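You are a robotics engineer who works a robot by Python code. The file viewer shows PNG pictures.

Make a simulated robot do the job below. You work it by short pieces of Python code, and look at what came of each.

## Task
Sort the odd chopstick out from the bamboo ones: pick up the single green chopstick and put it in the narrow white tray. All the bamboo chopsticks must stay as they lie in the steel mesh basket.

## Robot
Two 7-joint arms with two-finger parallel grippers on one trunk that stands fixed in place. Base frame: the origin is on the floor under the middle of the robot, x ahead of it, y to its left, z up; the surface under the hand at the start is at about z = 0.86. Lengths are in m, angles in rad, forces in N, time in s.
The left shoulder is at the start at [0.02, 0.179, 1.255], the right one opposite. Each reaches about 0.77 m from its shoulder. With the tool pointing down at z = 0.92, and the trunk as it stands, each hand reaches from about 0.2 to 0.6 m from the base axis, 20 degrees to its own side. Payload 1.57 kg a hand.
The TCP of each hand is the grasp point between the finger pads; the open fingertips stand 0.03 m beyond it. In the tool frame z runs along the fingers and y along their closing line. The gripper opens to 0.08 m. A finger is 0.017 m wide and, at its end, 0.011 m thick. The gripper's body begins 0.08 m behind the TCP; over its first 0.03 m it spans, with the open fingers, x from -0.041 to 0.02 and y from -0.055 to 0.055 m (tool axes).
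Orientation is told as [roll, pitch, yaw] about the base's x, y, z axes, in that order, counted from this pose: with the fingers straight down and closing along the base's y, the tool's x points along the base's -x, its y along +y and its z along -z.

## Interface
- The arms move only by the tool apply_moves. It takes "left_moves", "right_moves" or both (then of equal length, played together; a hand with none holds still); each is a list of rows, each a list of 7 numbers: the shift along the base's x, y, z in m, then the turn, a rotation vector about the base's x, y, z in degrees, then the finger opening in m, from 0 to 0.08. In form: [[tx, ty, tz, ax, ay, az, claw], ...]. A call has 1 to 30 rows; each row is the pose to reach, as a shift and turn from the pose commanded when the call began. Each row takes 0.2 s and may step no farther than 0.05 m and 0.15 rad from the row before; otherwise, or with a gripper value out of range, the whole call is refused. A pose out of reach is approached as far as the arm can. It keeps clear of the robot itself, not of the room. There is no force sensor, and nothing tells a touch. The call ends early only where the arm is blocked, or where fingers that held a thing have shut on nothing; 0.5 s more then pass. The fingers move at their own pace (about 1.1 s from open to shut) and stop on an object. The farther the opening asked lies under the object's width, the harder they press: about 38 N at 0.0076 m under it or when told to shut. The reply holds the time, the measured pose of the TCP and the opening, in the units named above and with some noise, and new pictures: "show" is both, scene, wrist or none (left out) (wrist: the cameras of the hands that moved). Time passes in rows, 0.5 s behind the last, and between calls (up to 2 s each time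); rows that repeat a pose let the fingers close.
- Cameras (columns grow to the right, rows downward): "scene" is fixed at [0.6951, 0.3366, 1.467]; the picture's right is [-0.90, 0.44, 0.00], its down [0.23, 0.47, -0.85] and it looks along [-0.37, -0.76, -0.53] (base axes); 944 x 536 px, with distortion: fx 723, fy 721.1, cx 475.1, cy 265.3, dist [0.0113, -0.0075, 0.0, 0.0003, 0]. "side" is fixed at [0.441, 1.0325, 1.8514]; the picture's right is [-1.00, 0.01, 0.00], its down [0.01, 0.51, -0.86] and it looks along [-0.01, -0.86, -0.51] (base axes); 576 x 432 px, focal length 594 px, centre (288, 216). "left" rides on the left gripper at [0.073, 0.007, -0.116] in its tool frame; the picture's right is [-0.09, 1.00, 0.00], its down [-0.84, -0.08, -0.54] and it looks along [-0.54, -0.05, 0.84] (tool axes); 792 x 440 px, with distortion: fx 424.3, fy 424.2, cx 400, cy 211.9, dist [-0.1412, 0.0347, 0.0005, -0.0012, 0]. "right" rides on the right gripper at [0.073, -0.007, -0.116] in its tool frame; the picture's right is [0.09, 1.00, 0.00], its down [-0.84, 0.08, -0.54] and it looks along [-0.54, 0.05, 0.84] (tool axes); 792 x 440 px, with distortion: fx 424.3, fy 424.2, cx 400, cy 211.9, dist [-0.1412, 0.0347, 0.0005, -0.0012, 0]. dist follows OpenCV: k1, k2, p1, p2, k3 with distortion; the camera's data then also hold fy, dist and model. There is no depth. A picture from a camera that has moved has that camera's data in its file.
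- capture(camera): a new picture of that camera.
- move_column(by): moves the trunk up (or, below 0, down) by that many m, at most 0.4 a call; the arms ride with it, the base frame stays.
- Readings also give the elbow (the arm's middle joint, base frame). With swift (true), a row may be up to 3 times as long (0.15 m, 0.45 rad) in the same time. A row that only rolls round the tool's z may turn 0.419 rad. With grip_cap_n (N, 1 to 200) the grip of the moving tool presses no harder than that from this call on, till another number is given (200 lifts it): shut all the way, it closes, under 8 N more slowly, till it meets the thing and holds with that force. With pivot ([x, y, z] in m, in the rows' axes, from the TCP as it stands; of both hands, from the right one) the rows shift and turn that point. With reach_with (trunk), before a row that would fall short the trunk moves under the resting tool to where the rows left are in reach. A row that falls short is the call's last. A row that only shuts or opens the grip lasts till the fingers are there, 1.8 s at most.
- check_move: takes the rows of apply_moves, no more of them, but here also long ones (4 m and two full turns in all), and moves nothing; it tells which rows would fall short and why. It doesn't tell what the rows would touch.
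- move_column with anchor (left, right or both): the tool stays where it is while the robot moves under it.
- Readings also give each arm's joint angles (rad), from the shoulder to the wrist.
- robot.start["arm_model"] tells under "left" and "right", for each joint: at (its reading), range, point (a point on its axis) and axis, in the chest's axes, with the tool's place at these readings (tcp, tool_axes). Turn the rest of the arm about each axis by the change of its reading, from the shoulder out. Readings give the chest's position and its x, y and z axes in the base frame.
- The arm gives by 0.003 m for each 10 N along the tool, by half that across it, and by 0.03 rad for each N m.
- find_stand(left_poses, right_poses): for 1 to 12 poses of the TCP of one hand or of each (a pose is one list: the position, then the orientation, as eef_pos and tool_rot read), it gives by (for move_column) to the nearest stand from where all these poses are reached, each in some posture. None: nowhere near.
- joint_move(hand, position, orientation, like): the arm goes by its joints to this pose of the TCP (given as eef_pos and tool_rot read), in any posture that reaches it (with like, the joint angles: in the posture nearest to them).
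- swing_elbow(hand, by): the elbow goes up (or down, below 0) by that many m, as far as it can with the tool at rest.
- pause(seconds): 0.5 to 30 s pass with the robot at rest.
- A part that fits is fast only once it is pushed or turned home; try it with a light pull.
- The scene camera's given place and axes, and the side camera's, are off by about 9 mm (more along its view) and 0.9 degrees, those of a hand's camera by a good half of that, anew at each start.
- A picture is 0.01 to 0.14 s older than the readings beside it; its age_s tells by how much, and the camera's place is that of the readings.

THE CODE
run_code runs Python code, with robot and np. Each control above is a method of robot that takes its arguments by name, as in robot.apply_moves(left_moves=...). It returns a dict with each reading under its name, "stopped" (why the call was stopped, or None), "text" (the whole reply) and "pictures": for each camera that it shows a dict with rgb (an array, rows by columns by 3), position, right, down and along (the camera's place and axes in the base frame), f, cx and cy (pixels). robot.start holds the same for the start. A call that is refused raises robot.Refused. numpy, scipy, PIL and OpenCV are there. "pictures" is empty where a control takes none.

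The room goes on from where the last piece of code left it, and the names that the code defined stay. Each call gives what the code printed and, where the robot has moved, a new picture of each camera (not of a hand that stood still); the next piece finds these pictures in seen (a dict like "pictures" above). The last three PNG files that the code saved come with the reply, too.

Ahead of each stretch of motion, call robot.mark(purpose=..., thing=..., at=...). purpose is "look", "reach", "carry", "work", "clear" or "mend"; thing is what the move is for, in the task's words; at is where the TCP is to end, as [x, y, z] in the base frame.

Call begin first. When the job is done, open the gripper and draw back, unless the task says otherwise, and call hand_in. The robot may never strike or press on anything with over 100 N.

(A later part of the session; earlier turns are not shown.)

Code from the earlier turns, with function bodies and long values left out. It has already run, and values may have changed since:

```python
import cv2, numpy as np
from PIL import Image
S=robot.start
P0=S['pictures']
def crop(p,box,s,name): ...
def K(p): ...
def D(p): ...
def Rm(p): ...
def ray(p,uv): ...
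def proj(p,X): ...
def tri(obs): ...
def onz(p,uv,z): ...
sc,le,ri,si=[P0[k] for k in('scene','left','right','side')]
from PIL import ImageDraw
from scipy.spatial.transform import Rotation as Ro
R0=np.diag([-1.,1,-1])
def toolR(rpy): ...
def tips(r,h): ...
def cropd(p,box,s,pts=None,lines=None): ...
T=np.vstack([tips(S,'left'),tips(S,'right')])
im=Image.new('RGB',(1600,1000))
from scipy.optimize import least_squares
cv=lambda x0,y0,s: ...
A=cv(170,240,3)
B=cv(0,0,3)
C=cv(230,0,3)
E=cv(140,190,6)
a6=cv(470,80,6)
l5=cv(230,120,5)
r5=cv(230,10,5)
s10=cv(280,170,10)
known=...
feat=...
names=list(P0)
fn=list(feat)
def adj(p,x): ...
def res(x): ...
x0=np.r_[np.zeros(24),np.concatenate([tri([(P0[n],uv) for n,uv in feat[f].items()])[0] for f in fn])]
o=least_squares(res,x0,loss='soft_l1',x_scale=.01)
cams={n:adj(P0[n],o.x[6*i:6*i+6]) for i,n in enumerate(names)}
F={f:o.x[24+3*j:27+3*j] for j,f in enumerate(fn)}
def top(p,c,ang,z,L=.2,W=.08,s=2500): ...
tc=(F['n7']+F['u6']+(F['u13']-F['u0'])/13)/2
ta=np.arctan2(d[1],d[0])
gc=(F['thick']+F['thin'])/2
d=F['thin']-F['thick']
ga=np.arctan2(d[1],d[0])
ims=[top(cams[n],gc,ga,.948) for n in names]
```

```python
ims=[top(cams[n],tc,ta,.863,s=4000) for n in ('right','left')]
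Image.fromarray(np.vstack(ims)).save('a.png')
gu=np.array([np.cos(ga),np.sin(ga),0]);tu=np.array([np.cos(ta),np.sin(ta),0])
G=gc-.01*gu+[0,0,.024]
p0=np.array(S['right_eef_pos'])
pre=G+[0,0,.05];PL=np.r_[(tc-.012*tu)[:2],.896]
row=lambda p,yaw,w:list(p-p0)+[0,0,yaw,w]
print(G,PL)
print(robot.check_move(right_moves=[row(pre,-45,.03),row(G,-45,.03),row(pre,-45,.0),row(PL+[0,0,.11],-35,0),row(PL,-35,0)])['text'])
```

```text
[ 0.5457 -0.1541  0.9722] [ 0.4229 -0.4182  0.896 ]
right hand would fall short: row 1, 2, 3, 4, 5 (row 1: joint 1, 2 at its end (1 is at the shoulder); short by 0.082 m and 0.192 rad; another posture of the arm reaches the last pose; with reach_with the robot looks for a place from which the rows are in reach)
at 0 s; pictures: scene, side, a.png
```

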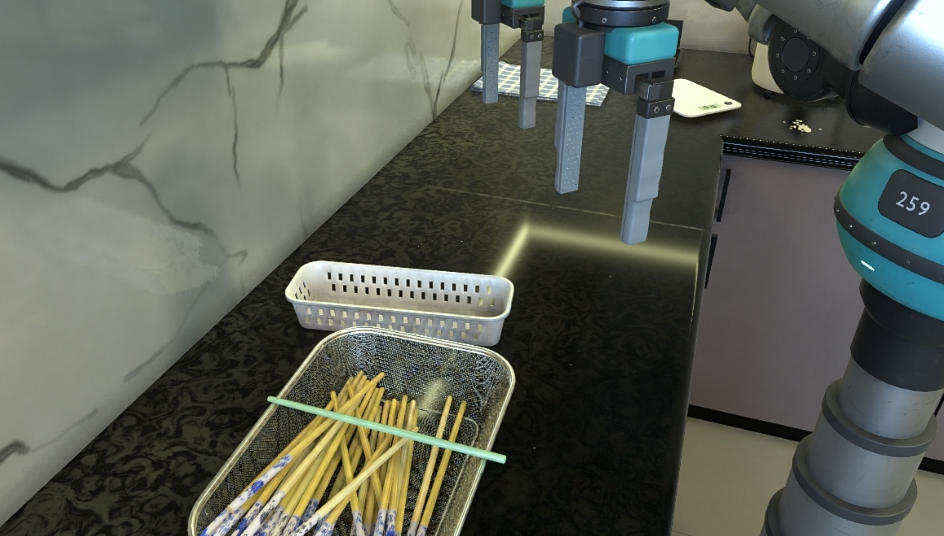

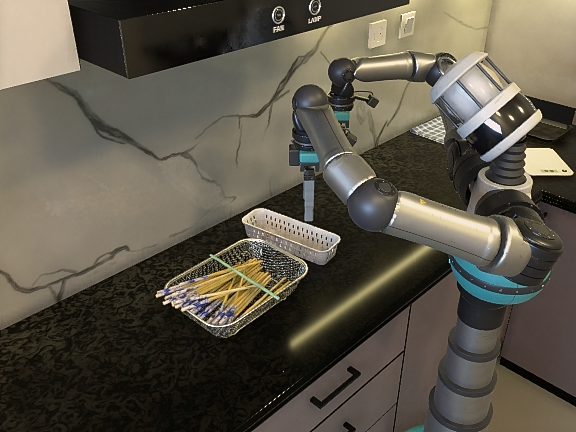

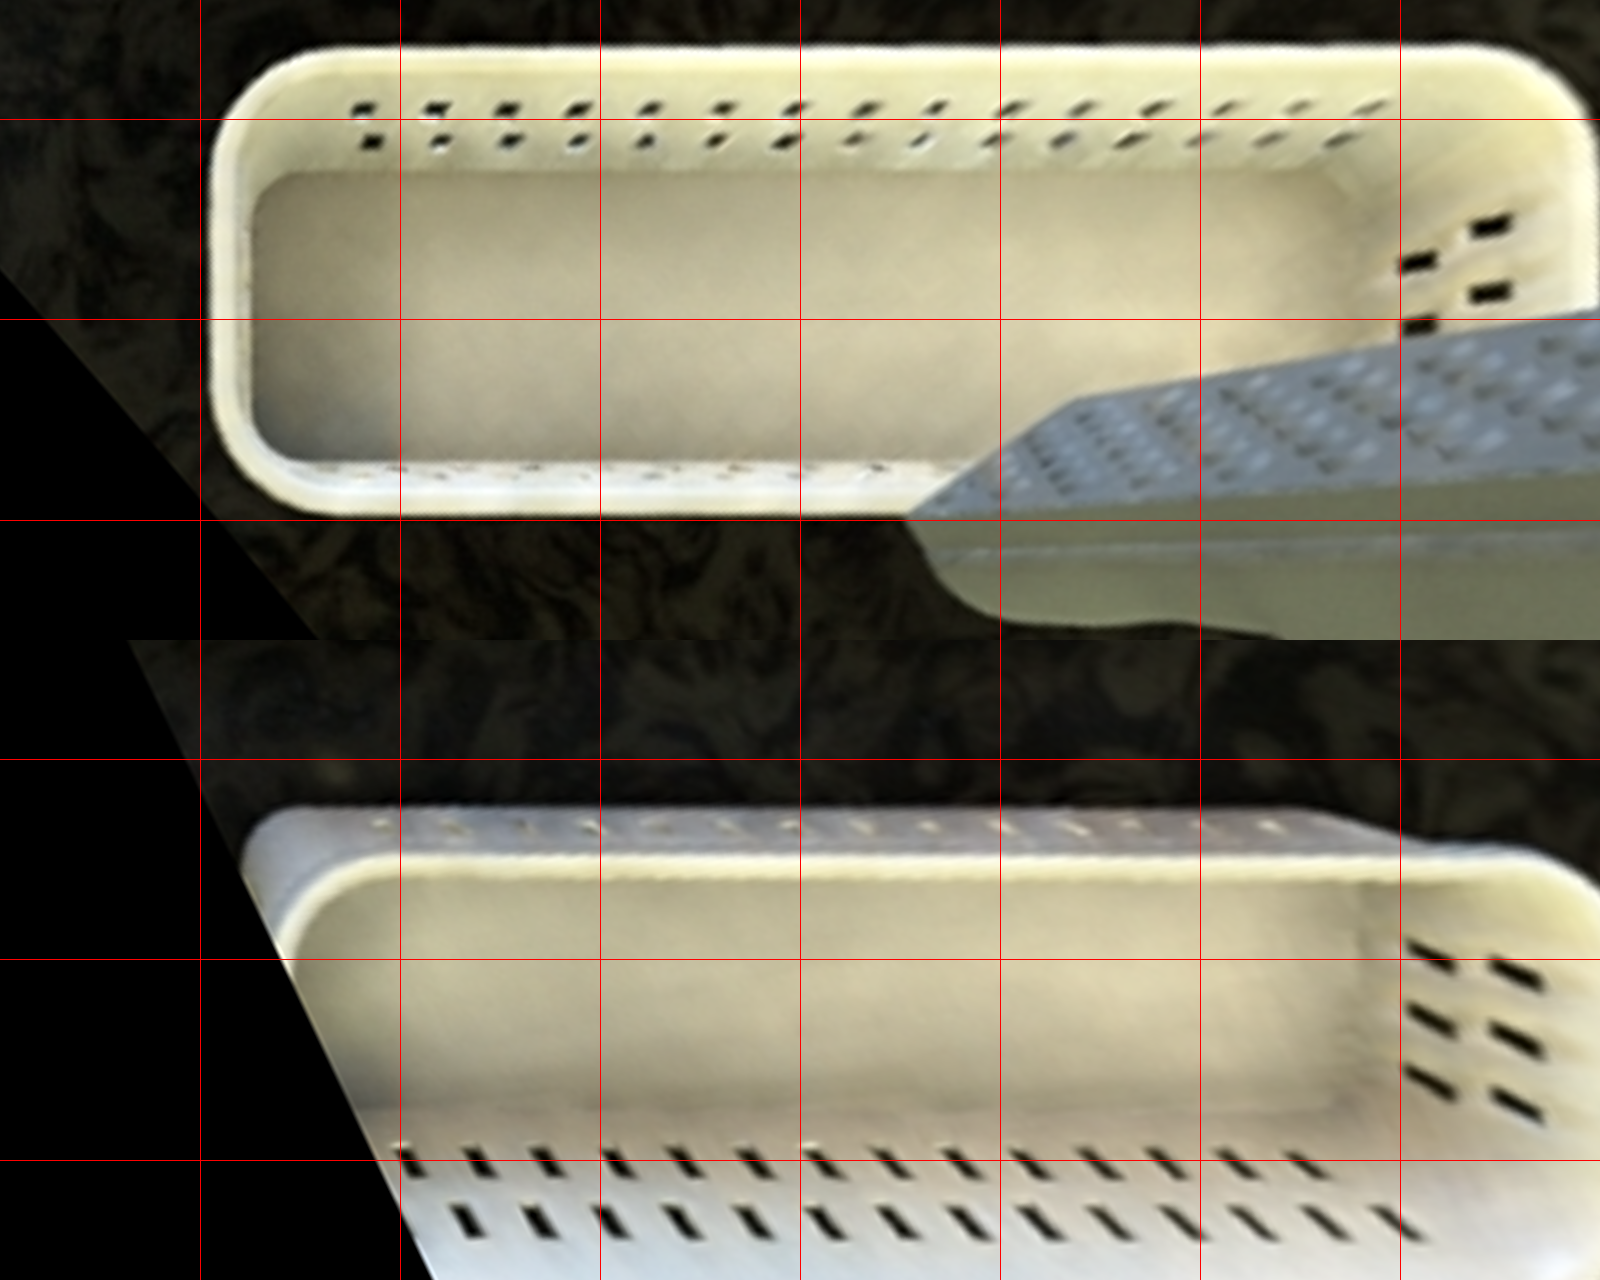

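```python
AM=S['arm_model'];chest=np.array(S['chest position'])
def fk(h,q,ch=None):
    ch=chest if ch is None else ch
    m=AM[h];R=np.eye(3);t=np.zeros(3);pts=[]
    for i in range(7):
        p=np.array(m['point'][i]);a=np.array(m['axis'][i]);a=a/np.linalg.norm(a)
        pts.append(R@p+t+ch);Ri=Ro.from_rotvec(a*(q[i]-m['at'][i])).as_matrix()
        t=t+R@(p-Ri@p);R=R@Ri
    return R@np.array(m['tcp'])+t+ch,R@np.array(m['tool_axes']).T,np.array(pts)
def ik(h,p,rpy,q0,w=.003):
    Rt=toolR(rpy);rg=np.array(AM[h]['range'])
    def f(q):
        a,R,_=fk(h,q);return np.r_[a-p,.3*Ro.from_matrix(R@Rt.T).as_rotvec(),w*(q-q0)]
    o=least_squares(f,np.clip(q0,rg[:,0]+.02,rg[:,1]-.02),bounds=(rg[:,0],rg[:,1]));return o.x,np.linalg.norm(o.fun[:6])
qs=np.array(S['right_joint angles']);ql=np.array(S['left_joint angles'])
print(fk('left',ql)[2])
for q0 in ([1.2,.6,.9,.9,1.5,-1.5,0],qs,[1.4,.3,1.4,.8,1.5,-1.5,0]):
    q,e=ik('right',pre,[0,0,ga],np.array(q0));print(q,e,fk('right',q)[2][3])
    for s in np.linspace(0,1,7):
        a,R,pt=fk('right',qs+(q-qs)*s);print('   ',a,R[:,2],pt[3],pt[5])
print(robot.find_stand(right_poses=[list(pre)+[0,0,ga],list(G)+[0,0,ga],list(PL)+[0,0,ta],list(PL+[0,0,.11])+[0,0,ta]])['text'])
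```

```text
[[ 0.0193  0.1127  1.2548]
 [ 0.0193  0.1787  1.2548]
 [ 0.1019  0.1873  1.2821]
 [ 0.295   0.1797  1.3527]
 [ 0.3449  0.1125  1.387 ]
 [ 0.397  -0.0525  1.446 ]
 [ 0.397  -0.0526  1.391 ]]
[ 1.1085  0.0819 -0.2938  0.9152  0.3271 -1.9821  0.9806] 7.276607918952118e-05 [ 0.2917 -0.1954  1.1493]
    [ 0.3069 -0.3649  1.1956] [-0.0008 -0.0003 -1.    ] [ 0.0485 -0.4406  1.3839] [ 0.307  -0.3648  1.4056]
    [ 0.3347 -0.4388  1.1684] [ 0.1719  0.0537 -0.9836] [ 0.0403 -0.4684  1.2971] [ 0.2985 -0.4501  1.3749]
    [ 0.3656 -0.4738  1.1079] [ 0.2386  0.1072 -0.9652] [ 0.0661 -0.4652  1.211 ] [ 0.3154 -0.4963  1.3106]
    [ 0.4115 -0.4534  1.0386] [ 0.2169  0.1674 -0.9617] [ 0.1199 -0.4312  1.1442] [ 0.3659 -0.4885  1.2406]
    [ 0.4676 -0.3802  0.9911] [ 0.135  0.202 -0.97 ] [ 0.1879 -0.3701  1.1102] [ 0.4391 -0.4225  1.1948]
    [ 0.5176 -0.2725  0.9848] [ 0.0392  0.1573 -0.9868] [ 0.2512 -0.2886  1.1136] [ 0.5093 -0.3054  1.1921]
    [ 0.5457 -0.1541  1.0222] [-0.      0.0002 -1.    ] [ 0.2917 -0.1954  1.1493] [ 0.5457 -0.1541  1.2322]
[-1.1519  2.5656  0.8471  1.4255  2.0074 -1.0611  1.4185] 0.06513639279732841 [ 0.2606 -0.3205  1.3417]
    [ 0.3069 -0.3649  1.1956] [-0.0008 -0.0003 -1.    ] [ 0.0485 -0.4406  1.3839] [ 0.307  -0.3648  1.4056]
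    [ 0.342  -0.3617  1.1924] [ 0.025  -0.0471 -0.9986] [ 0.0768 -0.4261  1.4017] [ 0.3367 -0.3518  1.4021]
    [ 0.3807 -0.3482  1.1819] [ 0.0515 -0.081  -0.9954] [ 0.1118 -0.4091  1.4111] [ 0.3698 -0.3311  1.3909]
    [ 0.4201 -0.323   1.1617] [ 0.0767 -0.0922 -0.9928] [ 0.1508 -0.3897  1.4103] [ 0.4039 -0.3037  1.3702]
    [ 0.4561 -0.286   1.1308] [ 0.0967 -0.0739 -0.9926] [ 0.1908 -0.3684  1.3983] [ 0.4357 -0.2705  1.3392]
    [ 0.4843 -0.2379  1.0897] [ 0.1059 -0.0235 -0.9941] [ 0.2284 -0.3452  1.3752] [ 0.462  -0.2329  1.2985]
    [ 0.5009 -0.1803  1.041 ] [ 0.0992  0.0581 -0.9934] [ 0.2606 -0.3205  1.3417] [ 0.48   -0.1924  1.2496]
[ 1.0895 -0.0245 -0.0621  0.9149  0.0486 -2.0039  0.8549] 8.8825782556893e-05 [ 0.2904 -0.1708  1.1451]
    [ 0.3069 -0.3649  1.1956] [-0.0008 -0.0003 -1.    ] [ 0.0485 -0.4406  1.3839] [ 0.307  -0.3648  1.4056]
    [ 0.3405 -0.4448  1.175 ] [ 0.211   0.0255 -0.9771] [ 0.041  -0.4689  1.293 ] [ 0.2961 -0.4501  1.3802]
    [ 0.3731 -0.4886  1.1183] [ 0.2992  0.0527 -0.9527] [ 0.0684 -0.4635  1.2032] [ 0.3102 -0.4996  1.3184]
    [ 0.4188 -0.4745  1.047 ] [ 0.2834  0.1029 -0.9534] [ 0.1242 -0.4248  1.1343] [ 0.3592 -0.4961  1.2472]
    [ 0.4746 -0.4005  0.9942] [ 0.194   0.1517 -0.9692] [ 0.193  -0.3575  1.1005] [ 0.4338 -0.4323  1.1978]
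    [ 0.5231 -0.2845  0.9845] [ 0.0748  0.1353 -0.988 ] [ 0.2548 -0.2694  1.1061] [ 0.5074 -0.3129  1.1919]
    [ 0.5457 -0.1541  1.0222] [-0.0001  0.0002 -1.    ] [ 0.2904 -0.1708  1.1451] [ 0.5457 -0.1541  1.2322]
by: -0.1
at 0 s; pictures: scene, side
```

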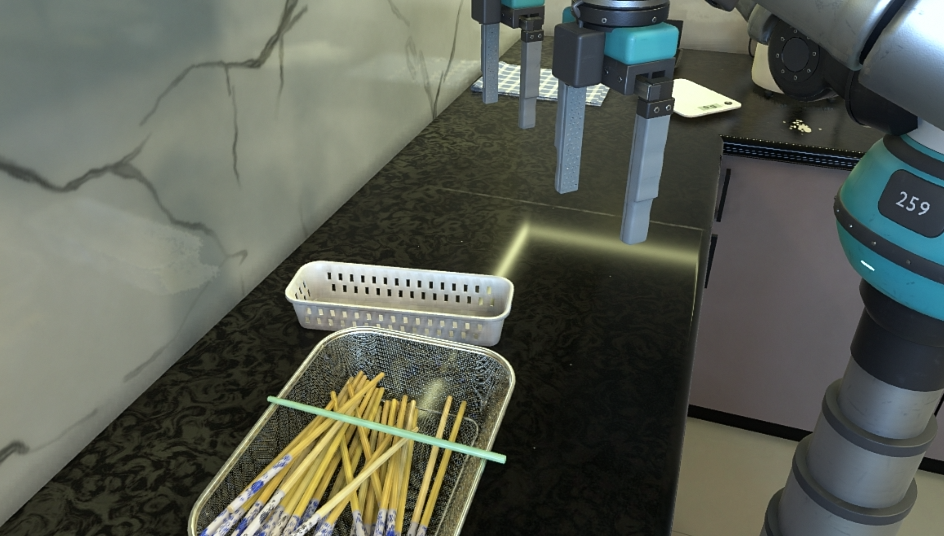

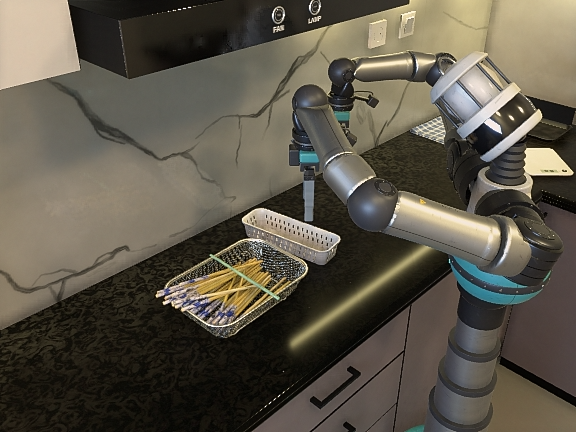

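```python
for nm,p,y in(('hi',G+[0,0,.09],ga),('pre',pre,ga),('G',G,ga),('PL',PL,ta),('PLup',PL+[0,0,.11],ta)):
    print(nm,robot.find_stand(right_poses=[list(p)+[0,0,y]])['text'],ik('right',p,[0,0,y],np.array([1.3,.4,-1.,.9,1.2,-1.6,1.3])))
hi=G+[0,0,.085]
for q3 in(-.6,-.9,-1.2,-1.5):
    q,e=ik('right',hi,[0,0,ga],np.array([1.3,.3,q3,.9,-q3,-1.8,1.2]));print(q,e)
    for s in np.linspace(0,1,7):
        a,R,pt=fk('right',qs+(q-qs)*s);dd=(hi-p0)/np.linalg.norm(hi-p0);print('   ',a,R[:,2],pt[3],pt[5],round(np.linalg.norm(np.cross(a-p0,dd)),3))
```

```text
hi by: 0.0 (array([ 1.4025,  0.3442, -1.0828,  0.9175,  1.1743, -1.8045,  1.271 ]), np.float64(8.64343020275449e-06))
pre by: 0.0 (array([ 1.333 ,  0.3463, -1.0984,  0.9154,  1.1519, -1.7306,  1.2657]), np.float64(6.069853306785355e-06))
G by: 0.0 (array([ 1.2559,  0.3295, -1.1189,  0.8682,  1.1216, -1.6295,  1.2412]), np.float64(1.0560493773230147e-05))
PL by: -0.1 (array([ 0.904 ,  1.0491, -1.0584,  1.2179,  1.3023, -1.3862,  0.719 ]), np.float64(5.557866576659551e-05))
PLup by: 0.0 (array([ 1.087 ,  1.1385, -1.0038,  1.3651,  1.3534, -1.6478,  0.7707]), np.float64(5.6593574091448694e-05))
[ 1.237   0.2121 -0.6109  0.9188  0.7074 -1.9709  1.1367] 7.847533939019795e-06
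    [ 0.3069 -0.3649  1.1956] [-0.0008 -0.0003 -1.    ] [ 0.0485 -0.4406  1.3839] [ 0.307  -0.3648  1.4056] 0.001
    [ 0.3271 -0.4307  1.1644] [ 0.1321  0.0945 -0.9867] [ 0.0386 -0.4677  1.3022] [ 0.2993 -0.4505  1.3716] 0.075
    [ 0.3564 -0.454   1.1043] [ 0.1766  0.1855 -0.9666] [ 0.0641 -0.4669  1.2218] [ 0.3192 -0.4929  1.3073] 0.136
    [ 0.4038 -0.425   1.043 ] [ 0.1458  0.2612 -0.9542] [ 0.1191 -0.4382  1.161 ] [ 0.3731 -0.4798  1.2434] 0.168
    [ 0.4614 -0.3519  1.008 ] [ 0.0677  0.2803 -0.9575] [ 0.1891 -0.3845  1.1331] [ 0.4471 -0.4107  1.2091] 0.154
    [ 0.513  -0.2547  1.013 ] [-0.0046  0.1976 -0.9803] [ 0.2552 -0.3111  1.1422] [ 0.5139 -0.2961  1.2189] 0.094
    [ 0.5457 -0.1541  1.0572] [ 0. -0. -1.] [ 0.2991 -0.2252  1.1823] [ 0.5456 -0.154   1.2672] 0.0
[ 1.3125  0.2927 -0.8614  0.9188  0.9642 -1.8837  1.2208] 5.902194423800961e-06
    [ 0.3069 -0.3649  1.1956] [-0.0008 -0.0003 -1.    ] [ 0.0485 -0.4406  1.3839] [ 0.307  -0.3648  1.4056] 0.001
    [ 0.3236 -0.4252  1.1598] [ 0.1109  0.1259 -0.9858] [ 0.0375 -0.4673  1.3051] [ 0.3002 -0.4516  1.3668] 0.072
    [ 0.3522 -0.4409  1.0976] [ 0.1432  0.2411 -0.9599] [ 0.0625 -0.4678  1.2277] [ 0.3221 -0.4915  1.2992] 0.13
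    [ 0.3997 -0.406   1.038 ] [ 0.1048  0.3241 -0.9402] [ 0.1173 -0.442   1.1702] [ 0.3777 -0.474   1.2355] 0.158
    [ 0.4567 -0.3324  1.0062] [ 0.0256  0.3313 -0.9432] [ 0.1876 -0.3926  1.1455] [ 0.4512 -0.4019  1.2043] 0.142
    [ 0.5084 -0.2418  1.0129] [-0.034   0.2239 -0.974 ] [ 0.2544 -0.3241  1.1574] [ 0.5155 -0.2887  1.2175] 0.086
    [ 0.5457 -0.1541  1.0572] [-0. -0. -1.] [ 0.2995 -0.2432  1.1998] [ 0.5456 -0.154   1.2672] 0.0
[ 1.4083  0.3521 -1.1228  0.9188  1.2056 -1.78    1.2774] 7.332206164339772e-06
    [ 0.3069 -0.3649  1.1956] [-0.0008 -0.0003 -1.    ] [ 0.0485 -0.4406  1.3839] [ 0.307  -0.3648  1.4056] 0.001
    [ 0.3208 -0.4198  1.1551] [ 0.0951  0.159  -0.9827] [ 0.0364 -0.4671  1.307 ] [ 0.3008 -0.4532  1.3615] 0.07
    [ 0.3494 -0.4276  1.0907] [ 0.1181  0.2984 -0.9471] [ 0.0614 -0.4683  1.2319] [ 0.3246 -0.4902  1.2896] 0.126
    [ 0.3972 -0.386   1.0325] [ 0.0712  0.3886 -0.9187] [ 0.1172 -0.4444  1.1776] [ 0.3822 -0.4675  1.2255] 0.149
    [ 0.453  -0.3111  1.0036] [-0.0122  0.3841 -0.9232] [ 0.1883 -0.3978  1.1574] [ 0.4555 -0.3917  1.1975] 0.131
    [ 0.5042 -0.2273  1.0119] [-0.0619  0.2519 -0.9658] [ 0.2551 -0.333   1.1744] [ 0.5171 -0.2801  1.2148] 0.078
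    [ 0.5457 -0.1541  1.0572] [-0. -0. -1.] [ 0.2997 -0.2562  1.2213] [ 0.5456 -0.154   1.2672] 0.0
[ 1.5186  0.3854 -1.3926  0.9187  1.4358 -1.6669  1.3065] 1.2969166534826748e-05
    [ 0.3069 -0.3649  1.1956] [-0.0008 -0.0003 -1.    ] [ 0.0485 -0.4406  1.3839] [ 0.307  -0.3648  1.4056] 0.001
    [ 0.3186 -0.4143  1.1499] [ 0.0828  0.1949 -0.9773] [ 0.0353 -0.467   1.3076] [ 0.3011 -0.4552  1.3552] 0.069
    [ 0.3478 -0.4133  1.083 ] [ 0.098   0.3594 -0.928 ] [ 0.0613 -0.4685  1.2338] [ 0.3271 -0.4888  1.2779] 0.122
    [ 0.3959 -0.3638  1.0261] [ 0.041   0.4562 -0.8889] [ 0.119  -0.4452  1.1828] [ 0.3872 -0.4595  1.2128] 0.142
    [ 0.4499 -0.2868  0.9999] [-0.0492  0.4394 -0.8969] [ 0.1914 -0.3998  1.1682] [ 0.4602 -0.379   1.1883] 0.122
    [ 0.4998 -0.2105  1.0096] [-0.0906  0.2816 -0.9553] [ 0.2577 -0.3372  1.1919] [ 0.5187 -0.2695  1.2102] 0.073
    [ 0.5457 -0.1541  1.0572] [-0. -0. -1.] [ 0.2995 -0.2634  1.2452] [ 0.5456 -0.154   1.2672] 0.0
at 0 s; pictures: scene, side
```

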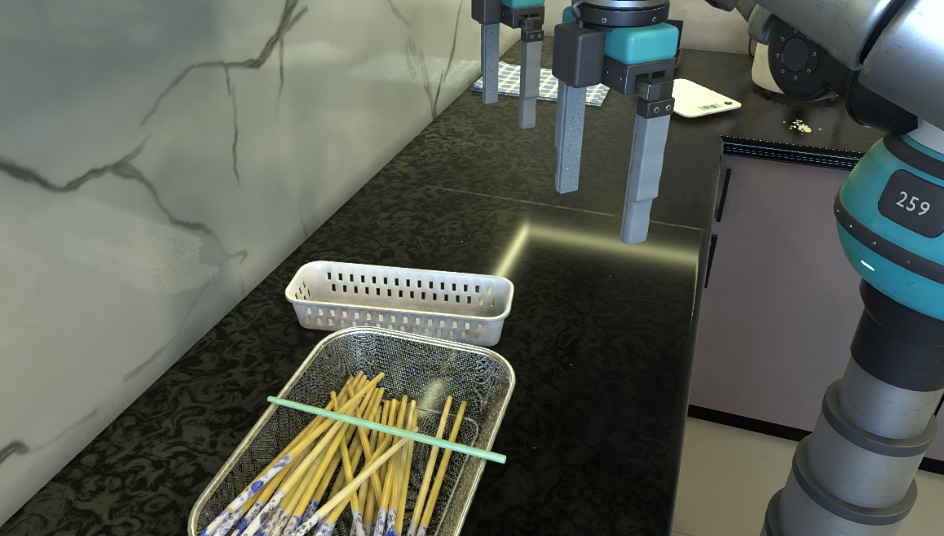

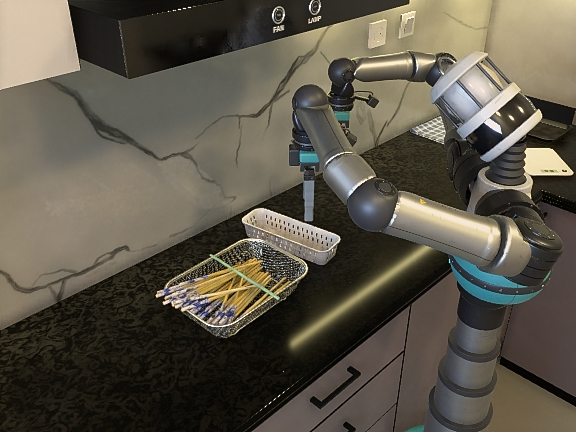

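```python
gv=np.array([-gu[1],gu[0],0])
hi=G-.035*gv+[0,0,.11]
q,e=ik('right',hi,[0,0,ga],np.array([1.4,.45,-1.2,1.,1.3,-1.8,1.2]));print(q,e)
zs=[fk('right',qs+(q-qs)*s)[0][2] for s in np.linspace(0,1,21)];print(hi,min(zs))
robot.mark(purpose='reach',thing='green chopstick',at=G.tolist())
r1=robot.joint_move(hand='right',position=hi.tolist(),orientation=[0,0,float(ga)],like=q.tolist())
print(r1['text'])
```

```text
[ 1.4368  0.5028 -1.1586  1.1328  1.31   -1.8302  1.3555] 2.066726169205162e-05
[ 0.521  -0.1789  1.0822] 1.0317046702127595
time: 3.4
left_eef_pos: [0.397, -0.0528, 1.2371]
left_tool_rot: [0.0, 0.0, -0.001]
left_gripper_width: 0.0799
left_joint angles: [1.892, 0.098, -1.344, 1.286, -1.323, 1.899, -1.874]
left_elbow: [0.2954, 0.1812, 1.3518]
right_eef_pos: [0.5204, -0.1794, 1.0832]
right_tool_rot: [0.002, -0.002, -0.79]
right_gripper_width: 0.0797
right_joint angles: [1.414, 0.501, -1.114, 1.145, 1.276, -1.85, 1.36]
right_elbow: [0.2847, -0.2977, 1.2241]
trunk travel left (down, up): [-0.308, 0.262]
chest position: [-0.0007, -0.0006, 1.2545]
chest axes: [[1.0, 0.0, 0.0], [0.0, 1.0, 0.0001], [0.0, -0.0001, 1.0]]
at 3 s; pictures: scene, right, side
```

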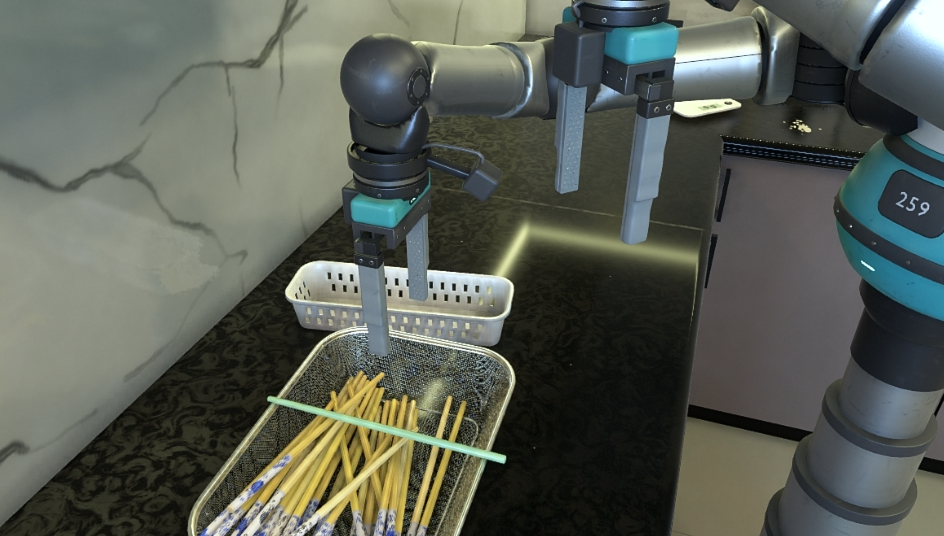

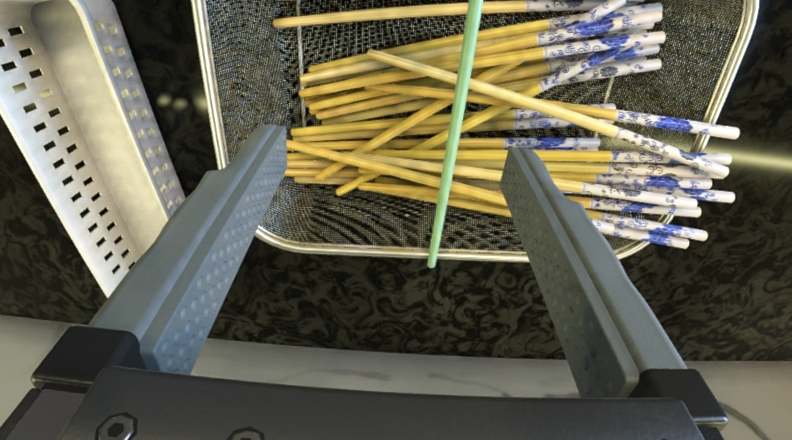

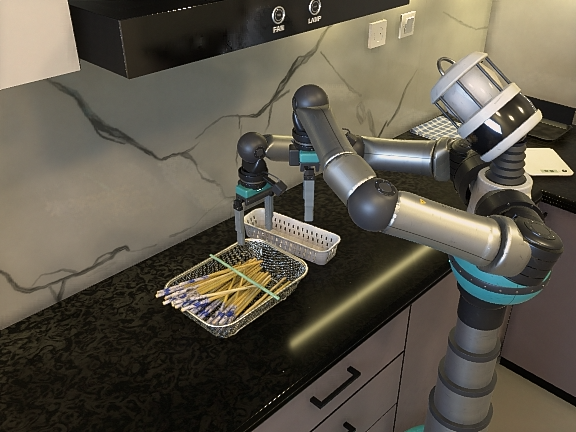

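```python
XC={n:o.x[6*i:6*i+6] for i,n in enumerate(names)}
def fix(p,n):
    x=XC[n]
    if n in('left','right'):
        M=Rm(p).T@Rm(P0[n]);x=np.r_[M@x[:3],M@x[3:]]
    return adj(p,x)
P1=dict(seen);c1={n:fix(P1[n],n) for n in P1}
pts=np.vstack([np.linspace(F['thick'],F['thin'],9),[F[k] for k in('t2','t3','t4','b1','b2','u0','u6')]])
cropd(c1['right'],(0,0,792,330),2,pts).save('a.png')
cropd(c1['scene'],(340,260,460,380),8,tips(r1,'right')).save('b.png')
cropd(c1['side'],(215,200,295,270),10,tips(r1,'right')).save('c.png')
cmd=hi.copy();cyaw=ga
row=lambda p,yaw,w:list(p-cmd)+[0,0,np.degrees(yaw-cyaw),w]
print(robot.check_move(right_moves=[row(pre,ga,.03),row(G,ga,.03),row(pre,ga,.0),row(PL+[0,0,.11],ta,0),row(PL,ta,0)])['text'])
```

```text
every row is in reach
at 3 s; pictures: scene, side, a.png, b.png, c.png
```

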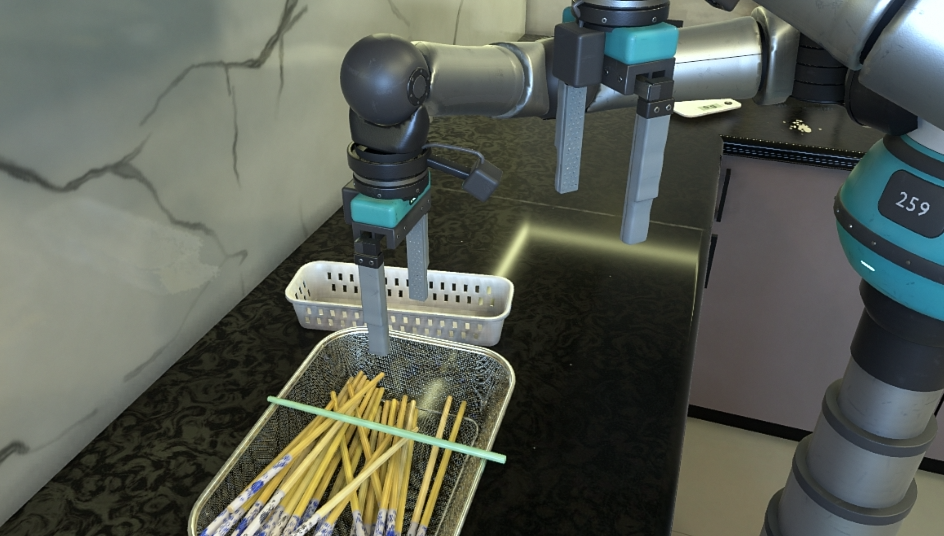

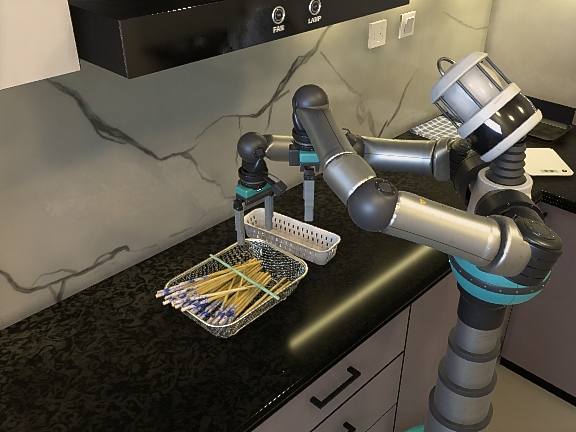

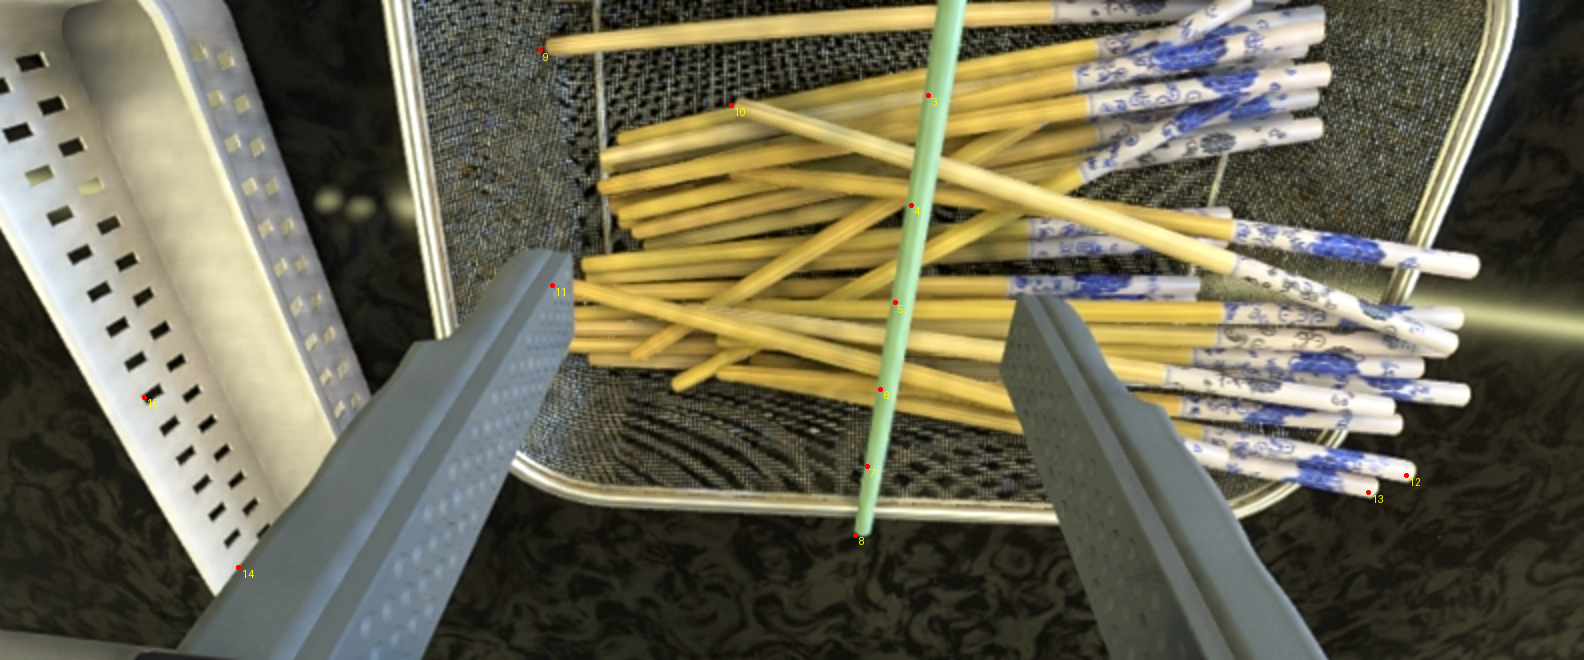

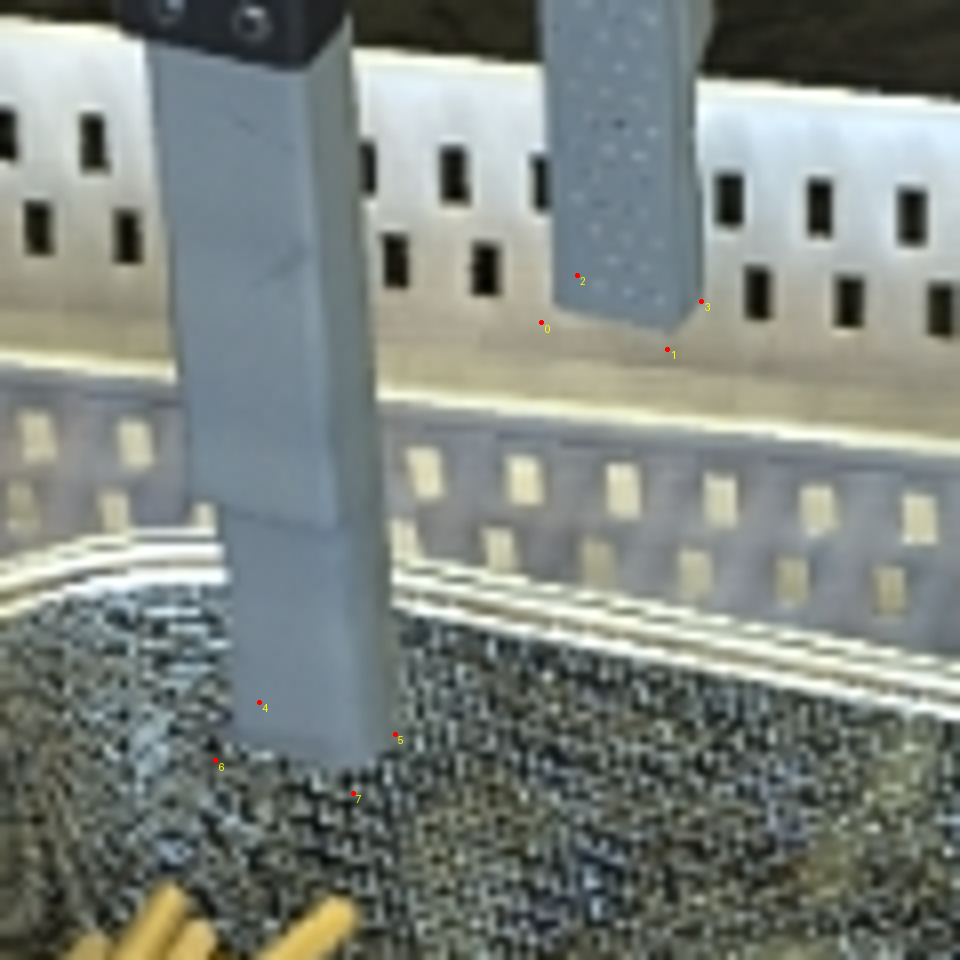

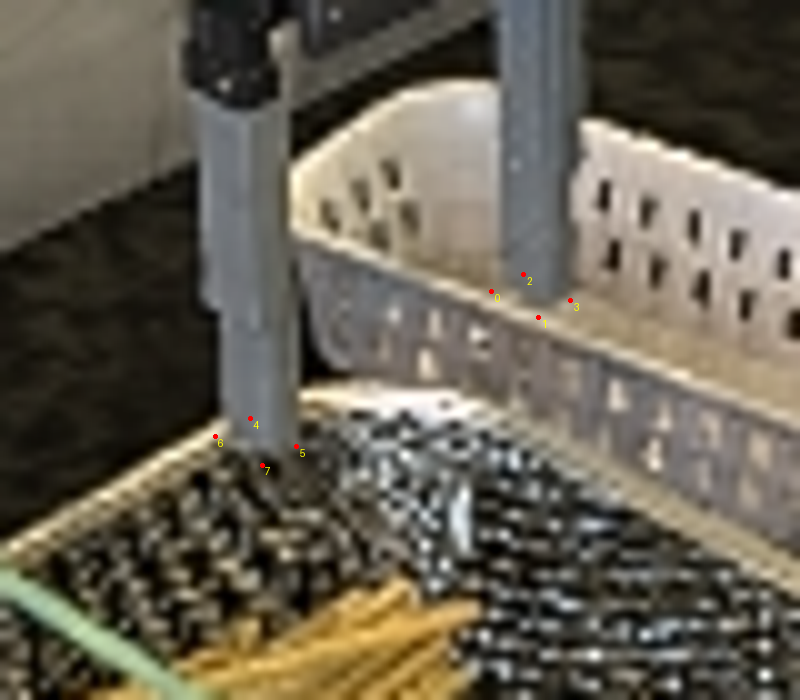

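```python
H=cv(0,0,2);b8=cv(340,260,8);c10=cv(215,200,10);T1=tips(r1,'right')
known2=known+[('scene',T1[0],b8(553,305)),('scene',T1[1],b8(675,332)),('scene',T1[5],b8(402,718)),('side',T1[1],c10(543,309)),('side',T1[5],c10(299,438))]
for k,uv in dict(thin=(863,533),t2=(548,47),t3=(738,104),b1=(1412,471),b2=(1375,488),u6=(153,393),u13=(17,132),l12=(72,146)).items(): feat[k]['right1']=H(*uv)
def res2(x):
    global XC
    XC={n:x[6*i:6*i+6] for i,n in enumerate(names)}
    cams={n:adj(P0[n],XC[n]) for n in names};r=[]
    for n in names:
        s=1 if n in('scene','side') else .55
        r+=list(XC[n][:3]/(.006*s))+list(XC[n][3:]/(.01*s))
    for n,X,uv in known2:r+=list((proj(cams[n],X)[0]-uv)/1.)
    cams['right1']=adj(fix(P1['right'],'right'),x[-6:]);cams['right']=adj(cams['right'],x[-12:-6])
    r+=list(x[-12:]/np.array(([.0005]*3+[.0015]*3)*2))
    for j,f in enumerate(fn):
        for n,uv in feat[f].items():r+=list((proj(cams[n],x[24+3*j:27+3*j])[0]-uv)/.7)
    res2.c=cams
    return np.array(r)
o2=least_squares(res2,np.r_[o.x,np.zeros(12)],loss='soft_l1',x_scale=.01);res2(o2.x);cams=res2.c
print(np.round(o2.fun,1));print(XC)
F={f:o2.x[24+3*j:27+3*j] for j,f in enumerate(fn)}
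for f in F:print(f,F[f])
print('speck',tri([(cams['left'],B(955,77)),(cams['right'],C(1078,368))]))
gc=(F['thick']+F['thin'])/2;d=F['thin']-F['thick'];ga=np.arctan2(d[1],d[0]);print(gc,np.degrees(ga),np.linalg.norm(d))
ims=[top(cams[n],gc,ga,gc[2]) for n in ('scene','right','left','right1')]
Image.fromarray(np.vstack([np.hstack(ims[:2]),np.hstack(ims[2:])])).save('b.png')
```

```text
[ 0.9  2.1  1.5  1.7 -0.3 -0.2  1.9  0.2 -1.8 -0.2 -0.1  0.9 -0.2  0.9
  0.6  0.3  0.1 -0.3  0.3 -0.1  0.4  1.1 -0.4  0.6  0.3 -0.4  0.8 -0.1
 -0.8 -0.1  0.4 -0.5  0.8 -0.4 -0.2 -0.3  0.  -1.3  0.1  0.3 -0.4 -0.1
  0.2  1.3  0.5 -1.5  0.4  0.7 -0.  -1.4 -1.7  2.7  0.2 -0.7 -0.4  0.7
 -0.1  0.6  0.4  0.1 -0.1  0.1  0.2  0.1 -0.2  0.5 -0.1  0.5  0.4  0.6
  0.  -0.7  0.4 -1.   0.1 -0.3 -0.3 -0.   0.2 -0.1  0.1 -0.3 -0.3 -0.5
  0.3  0.  -0.4  1.  -0.2  0.3 -0.1 -0.3  0.2  0.1 -0.2  0.2  0.4  0.
  0.  -0.  -0.2  0.1  0.   0.2 -0.6 -0.3  0.1 -0.3  0.  -0.2 -0.3  0.2
 -0.2 -1.4  0.1  0.8  0.  -0.   0.   0.  -0.  -0.1 -0.2 -0.1 -0.  -0.1
  0.2 -0.3  0.3 -0.1  0.1  0.2 -0.3 -0.  -0.1  0.1  0.2  0.2 -0.  -0.2
 -0.  -0.1 -0.   0.  -0.   0.3  0.1  0.4  0.4  0.   0.1  0.2 -0.4  0.3
 -0.2 -0.1  0.1 -0.1 -0.2 -0.1  0.1 -0.2 -0.2 -0.1  0.1 -0.2 -0.8  0.8
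 -0.1  0.2  0.8  2.2 -0.  -0.   0.2 -0.2 -0.2 -0.2 -0.1  0.3  0.1 -0.3
  0.1 -0.1  0.2 -0.4  0.   0.2  0.2  0.1  0.3 -0.3 -0.2  0.3]
{'scene': array([ 0.0054,  0.0125,  0.009 ,  0.0173, -0.0027, -0.002 ]), 'right': array([ 0.0063,  0.0005, -0.0059, -0.0009, -0.0005,  0.005 ]), 'left': array([-0.0006,  0.003 ,  0.0021,  0.0018,  0.0003, -0.0018]), 'side': array([ 0.0017, -0.0006,  0.0024,  0.0109, -0.004 ,  0.0058])}
thick [ 0.4619 -0.0687  0.9466]
thin [ 0.6465 -0.2516  0.9454]
t1 [ 0.4348 -0.2182  0.8818]
t2 [ 0.4473 -0.2319  0.8839]
t3 [ 0.5043 -0.1931  0.8913]
t4 [ 0.5092 -0.2869  0.8995]
u0 [ 0.5052 -0.525   0.8973]
u6 [ 0.4229 -0.4694  0.8956]
u13 [ 0.3276 -0.4023  0.8967]
l0 [ 0.5021 -0.5206  0.8782]
l12 [ 0.3381 -0.4067  0.8781]
n14 [ 0.3625 -0.323   0.8954]
n7 [ 0.4582 -0.3895  0.8957]
n0 [ 0.5541 -0.4563  0.8952]
e1 [ 0.5606 -0.4941  0.8963]
e2 [ 0.5523 -0.5069  0.8959]
e3 [ 0.5552 -0.4965  0.8782]
b1 [ 0.7528 -0.0698  0.9541]
b2 [ 0.7537 -0.0842  0.9515]
speck (array([ 0.3857, -0.1383,  0.8588]), [0.0003, 0.0003])
[ 0.5542 -0.1602  0.946 ] -44.747537827565495 0.2598703099521903
at 3 s; pictures: b.png
```

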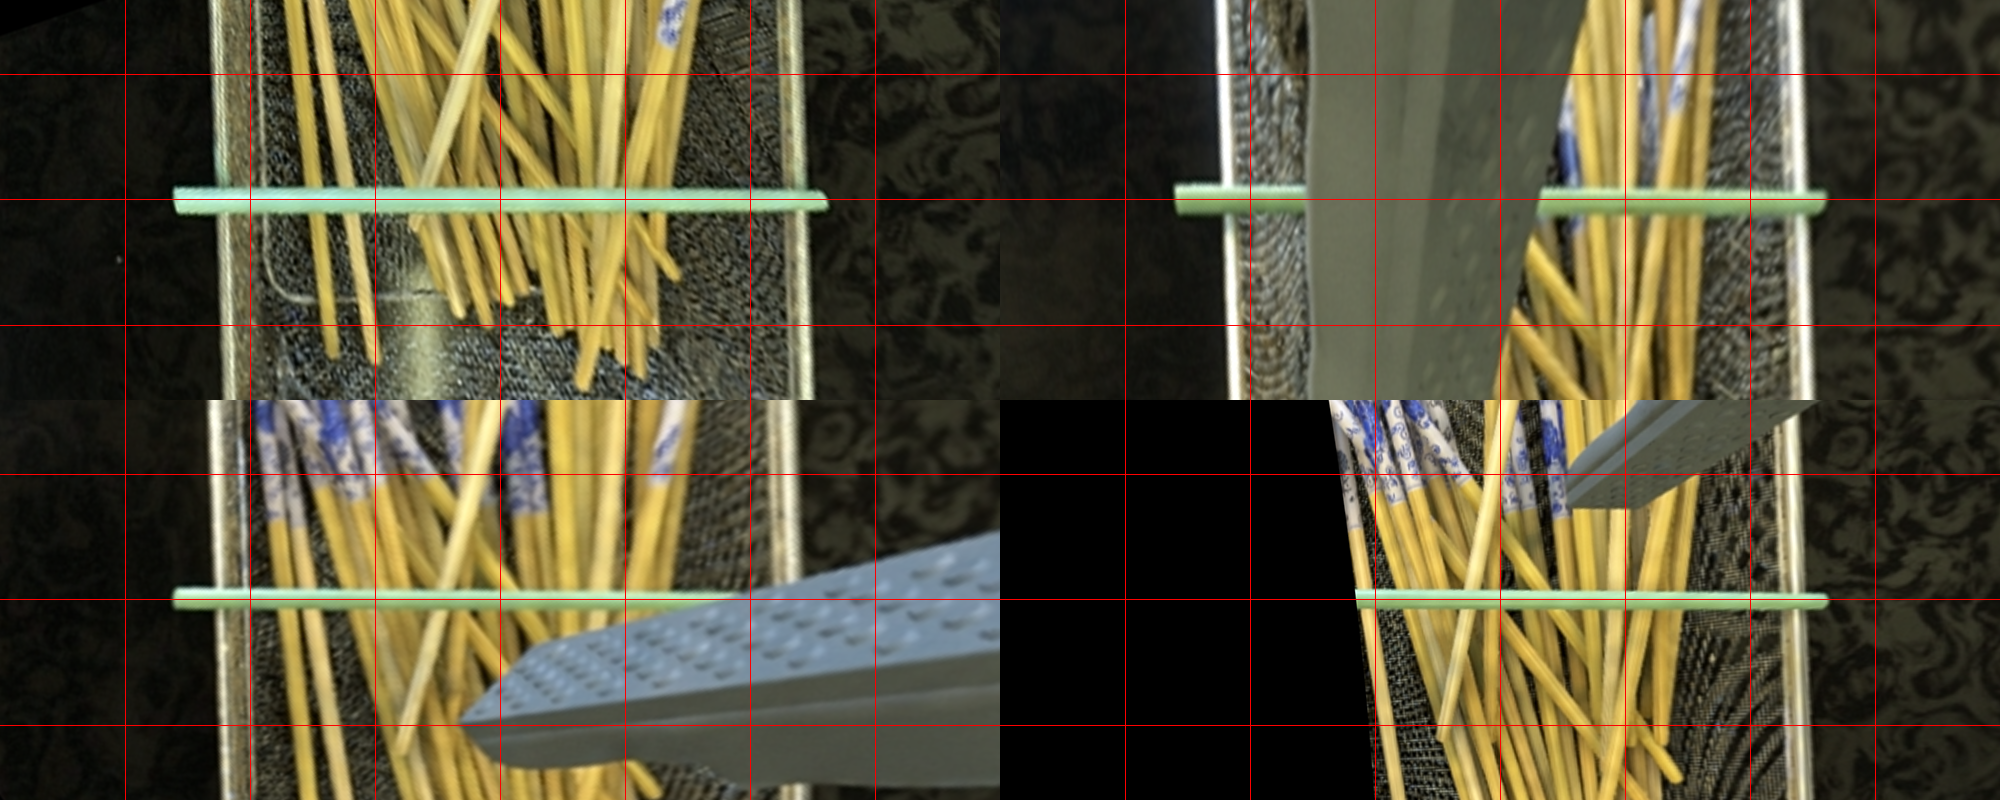

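```python
gu=np.array([np.cos(ga),np.sin(ga),0]);gv=np.array([-gu[1],gu[0],0])
G=gc-.012*gu+[0,0,.023]
sm=lambda s:(lambda t:t*t*(3-2*t))(np.clip(s,0,1))
def play(path,**k):
    global cmd,cyaw
    r=robot.apply_moves(right_moves=[[float(x) for x in row(*p)] for p in path],**k)
    cmd=np.array(path[-1][0]);cyaw=path[-1][1];print(r['stopped'],r['text']);return r
path=[]
for s in np.linspace(0,1,9)[1:]:
    p=cmd+(G-cmd)*np.array([sm(s/.7),sm(s/.7),sm(s)]);path.append((p,cyaw+(ga-cyaw)*sm(s),.08-.05*min(1,s/.6)))
robot.mark(purpose='reach',thing='green chopstick',at=G.tolist())
r2=play(path);print(G)
```

```text
None time: 5.4
left_eef_pos: [0.3971, -0.0526, 1.237]
left_tool_rot: [0.0, 0.0, -0.001]
left_gripper_width: 0.0799
left_joint angles: [1.892, 0.098, -1.344, 1.286, -1.323, 1.899, -1.874]
left_elbow: [0.2954, 0.1812, 1.3518]
right_eef_pos: [0.5445, -0.1518, 0.9682]
right_tool_rot: [0.001, 0.001, -0.778]
right_gripper_width: 0.0303
right_joint angles: [1.262, 0.337, -1.162, 0.876, 1.155, -1.607, 1.25]
right_elbow: [0.2921, -0.2503, 1.1784]
right joints allow a turn about the tool's z of: [1.745, -4.189]
trunk travel left (down, up): [-0.308, 0.262]
chest position: [-0.0007, -0.0004, 1.2545]
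chest axes: [[1.0, 0.0, 0.0], [0.0, 1.0, 0.0], [0.0, 0.0, 1.0]]
[ 0.5457 -0.1517  0.969 ]
at 5 s; pictures: scene, right, side
```

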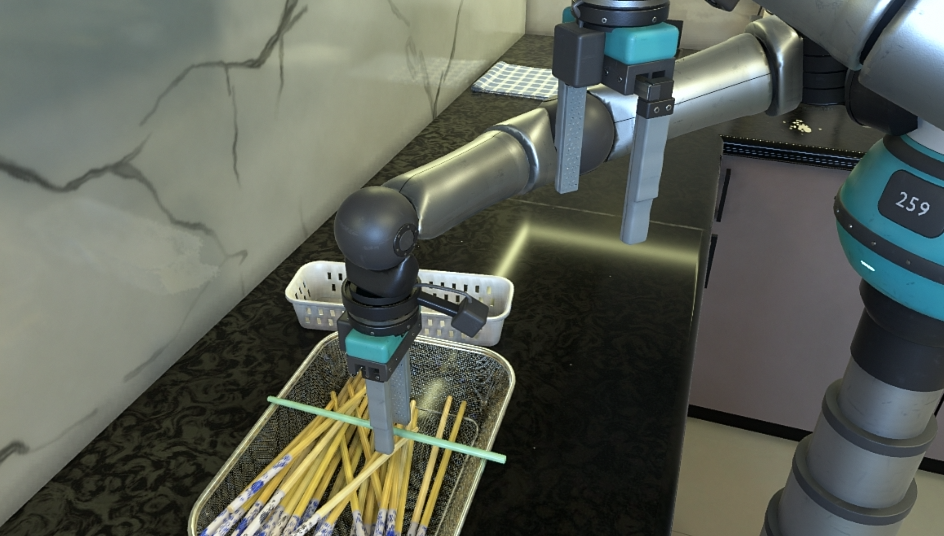

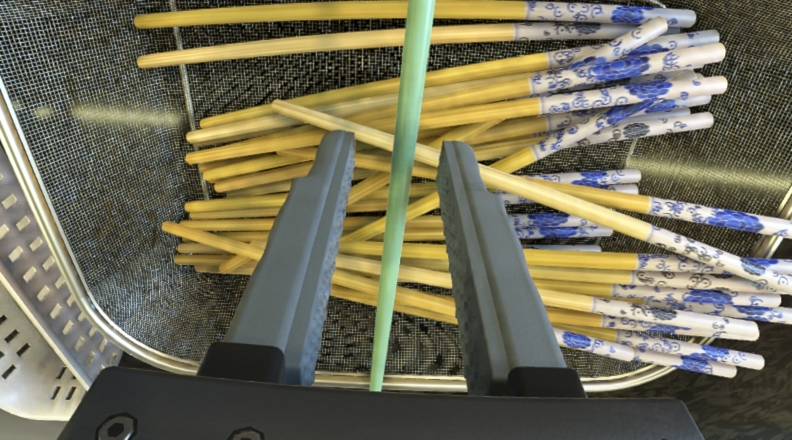

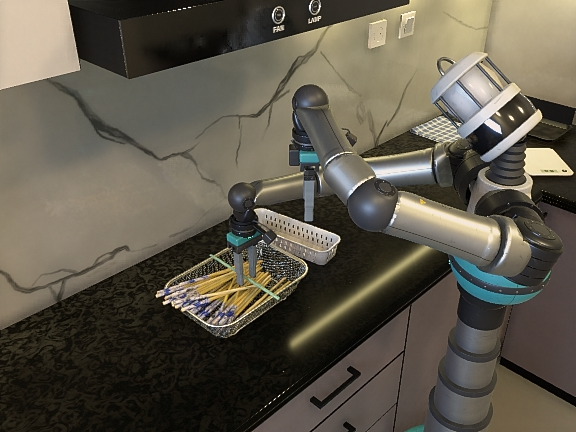

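```python
P2=dict(seen)
robot.mark(purpose='reach',thing='green chopstick',at=G.tolist())
r3=play([(G,ga,0.0)],grip_cap_n=15)
p=robot.capture(camera='scene')['pictures']['scene'];crop(p,(250,370,520,490),5,'a.png')
p=robot.capture(camera='side')['pictures']['side'];crop(p,(195,240,295,310),10,'b.png')
```

```text
None time: 7.0
left_eef_pos: [0.3971, -0.0526, 1.237]
left_tool_rot: [0.0, 0.0, -0.001]
left_gripper_width: 0.0799
left_joint angles: [1.89, 0.098, -1.344, 1.286, -1.323, 1.899, -1.874]
left_elbow: [0.2954, 0.1812, 1.3518]
right_eef_pos: [0.5445, -0.1518, 0.9681]
right_tool_rot: [0.001, 0.001, -0.778]
right_gripper_width: 0.0067
right_joint angles: [1.262, 0.337, -1.162, 0.876, 1.155, -1.607, 1.25]
right_elbow: [0.2921, -0.2503, 1.1784]
right joints allow a turn about the tool's z of: [1.745, -4.189]
trunk travel left (down, up): [-0.308, 0.262]
chest position: [-0.0007, -0.0005, 1.2545]
chest axes: [[1.0, 0.0, 0.0], [0.0, 1.0, 0.0], [0.0, 0.0, 1.0]]
at 7 s; pictures: scene, right, side, a.png, b.png
```

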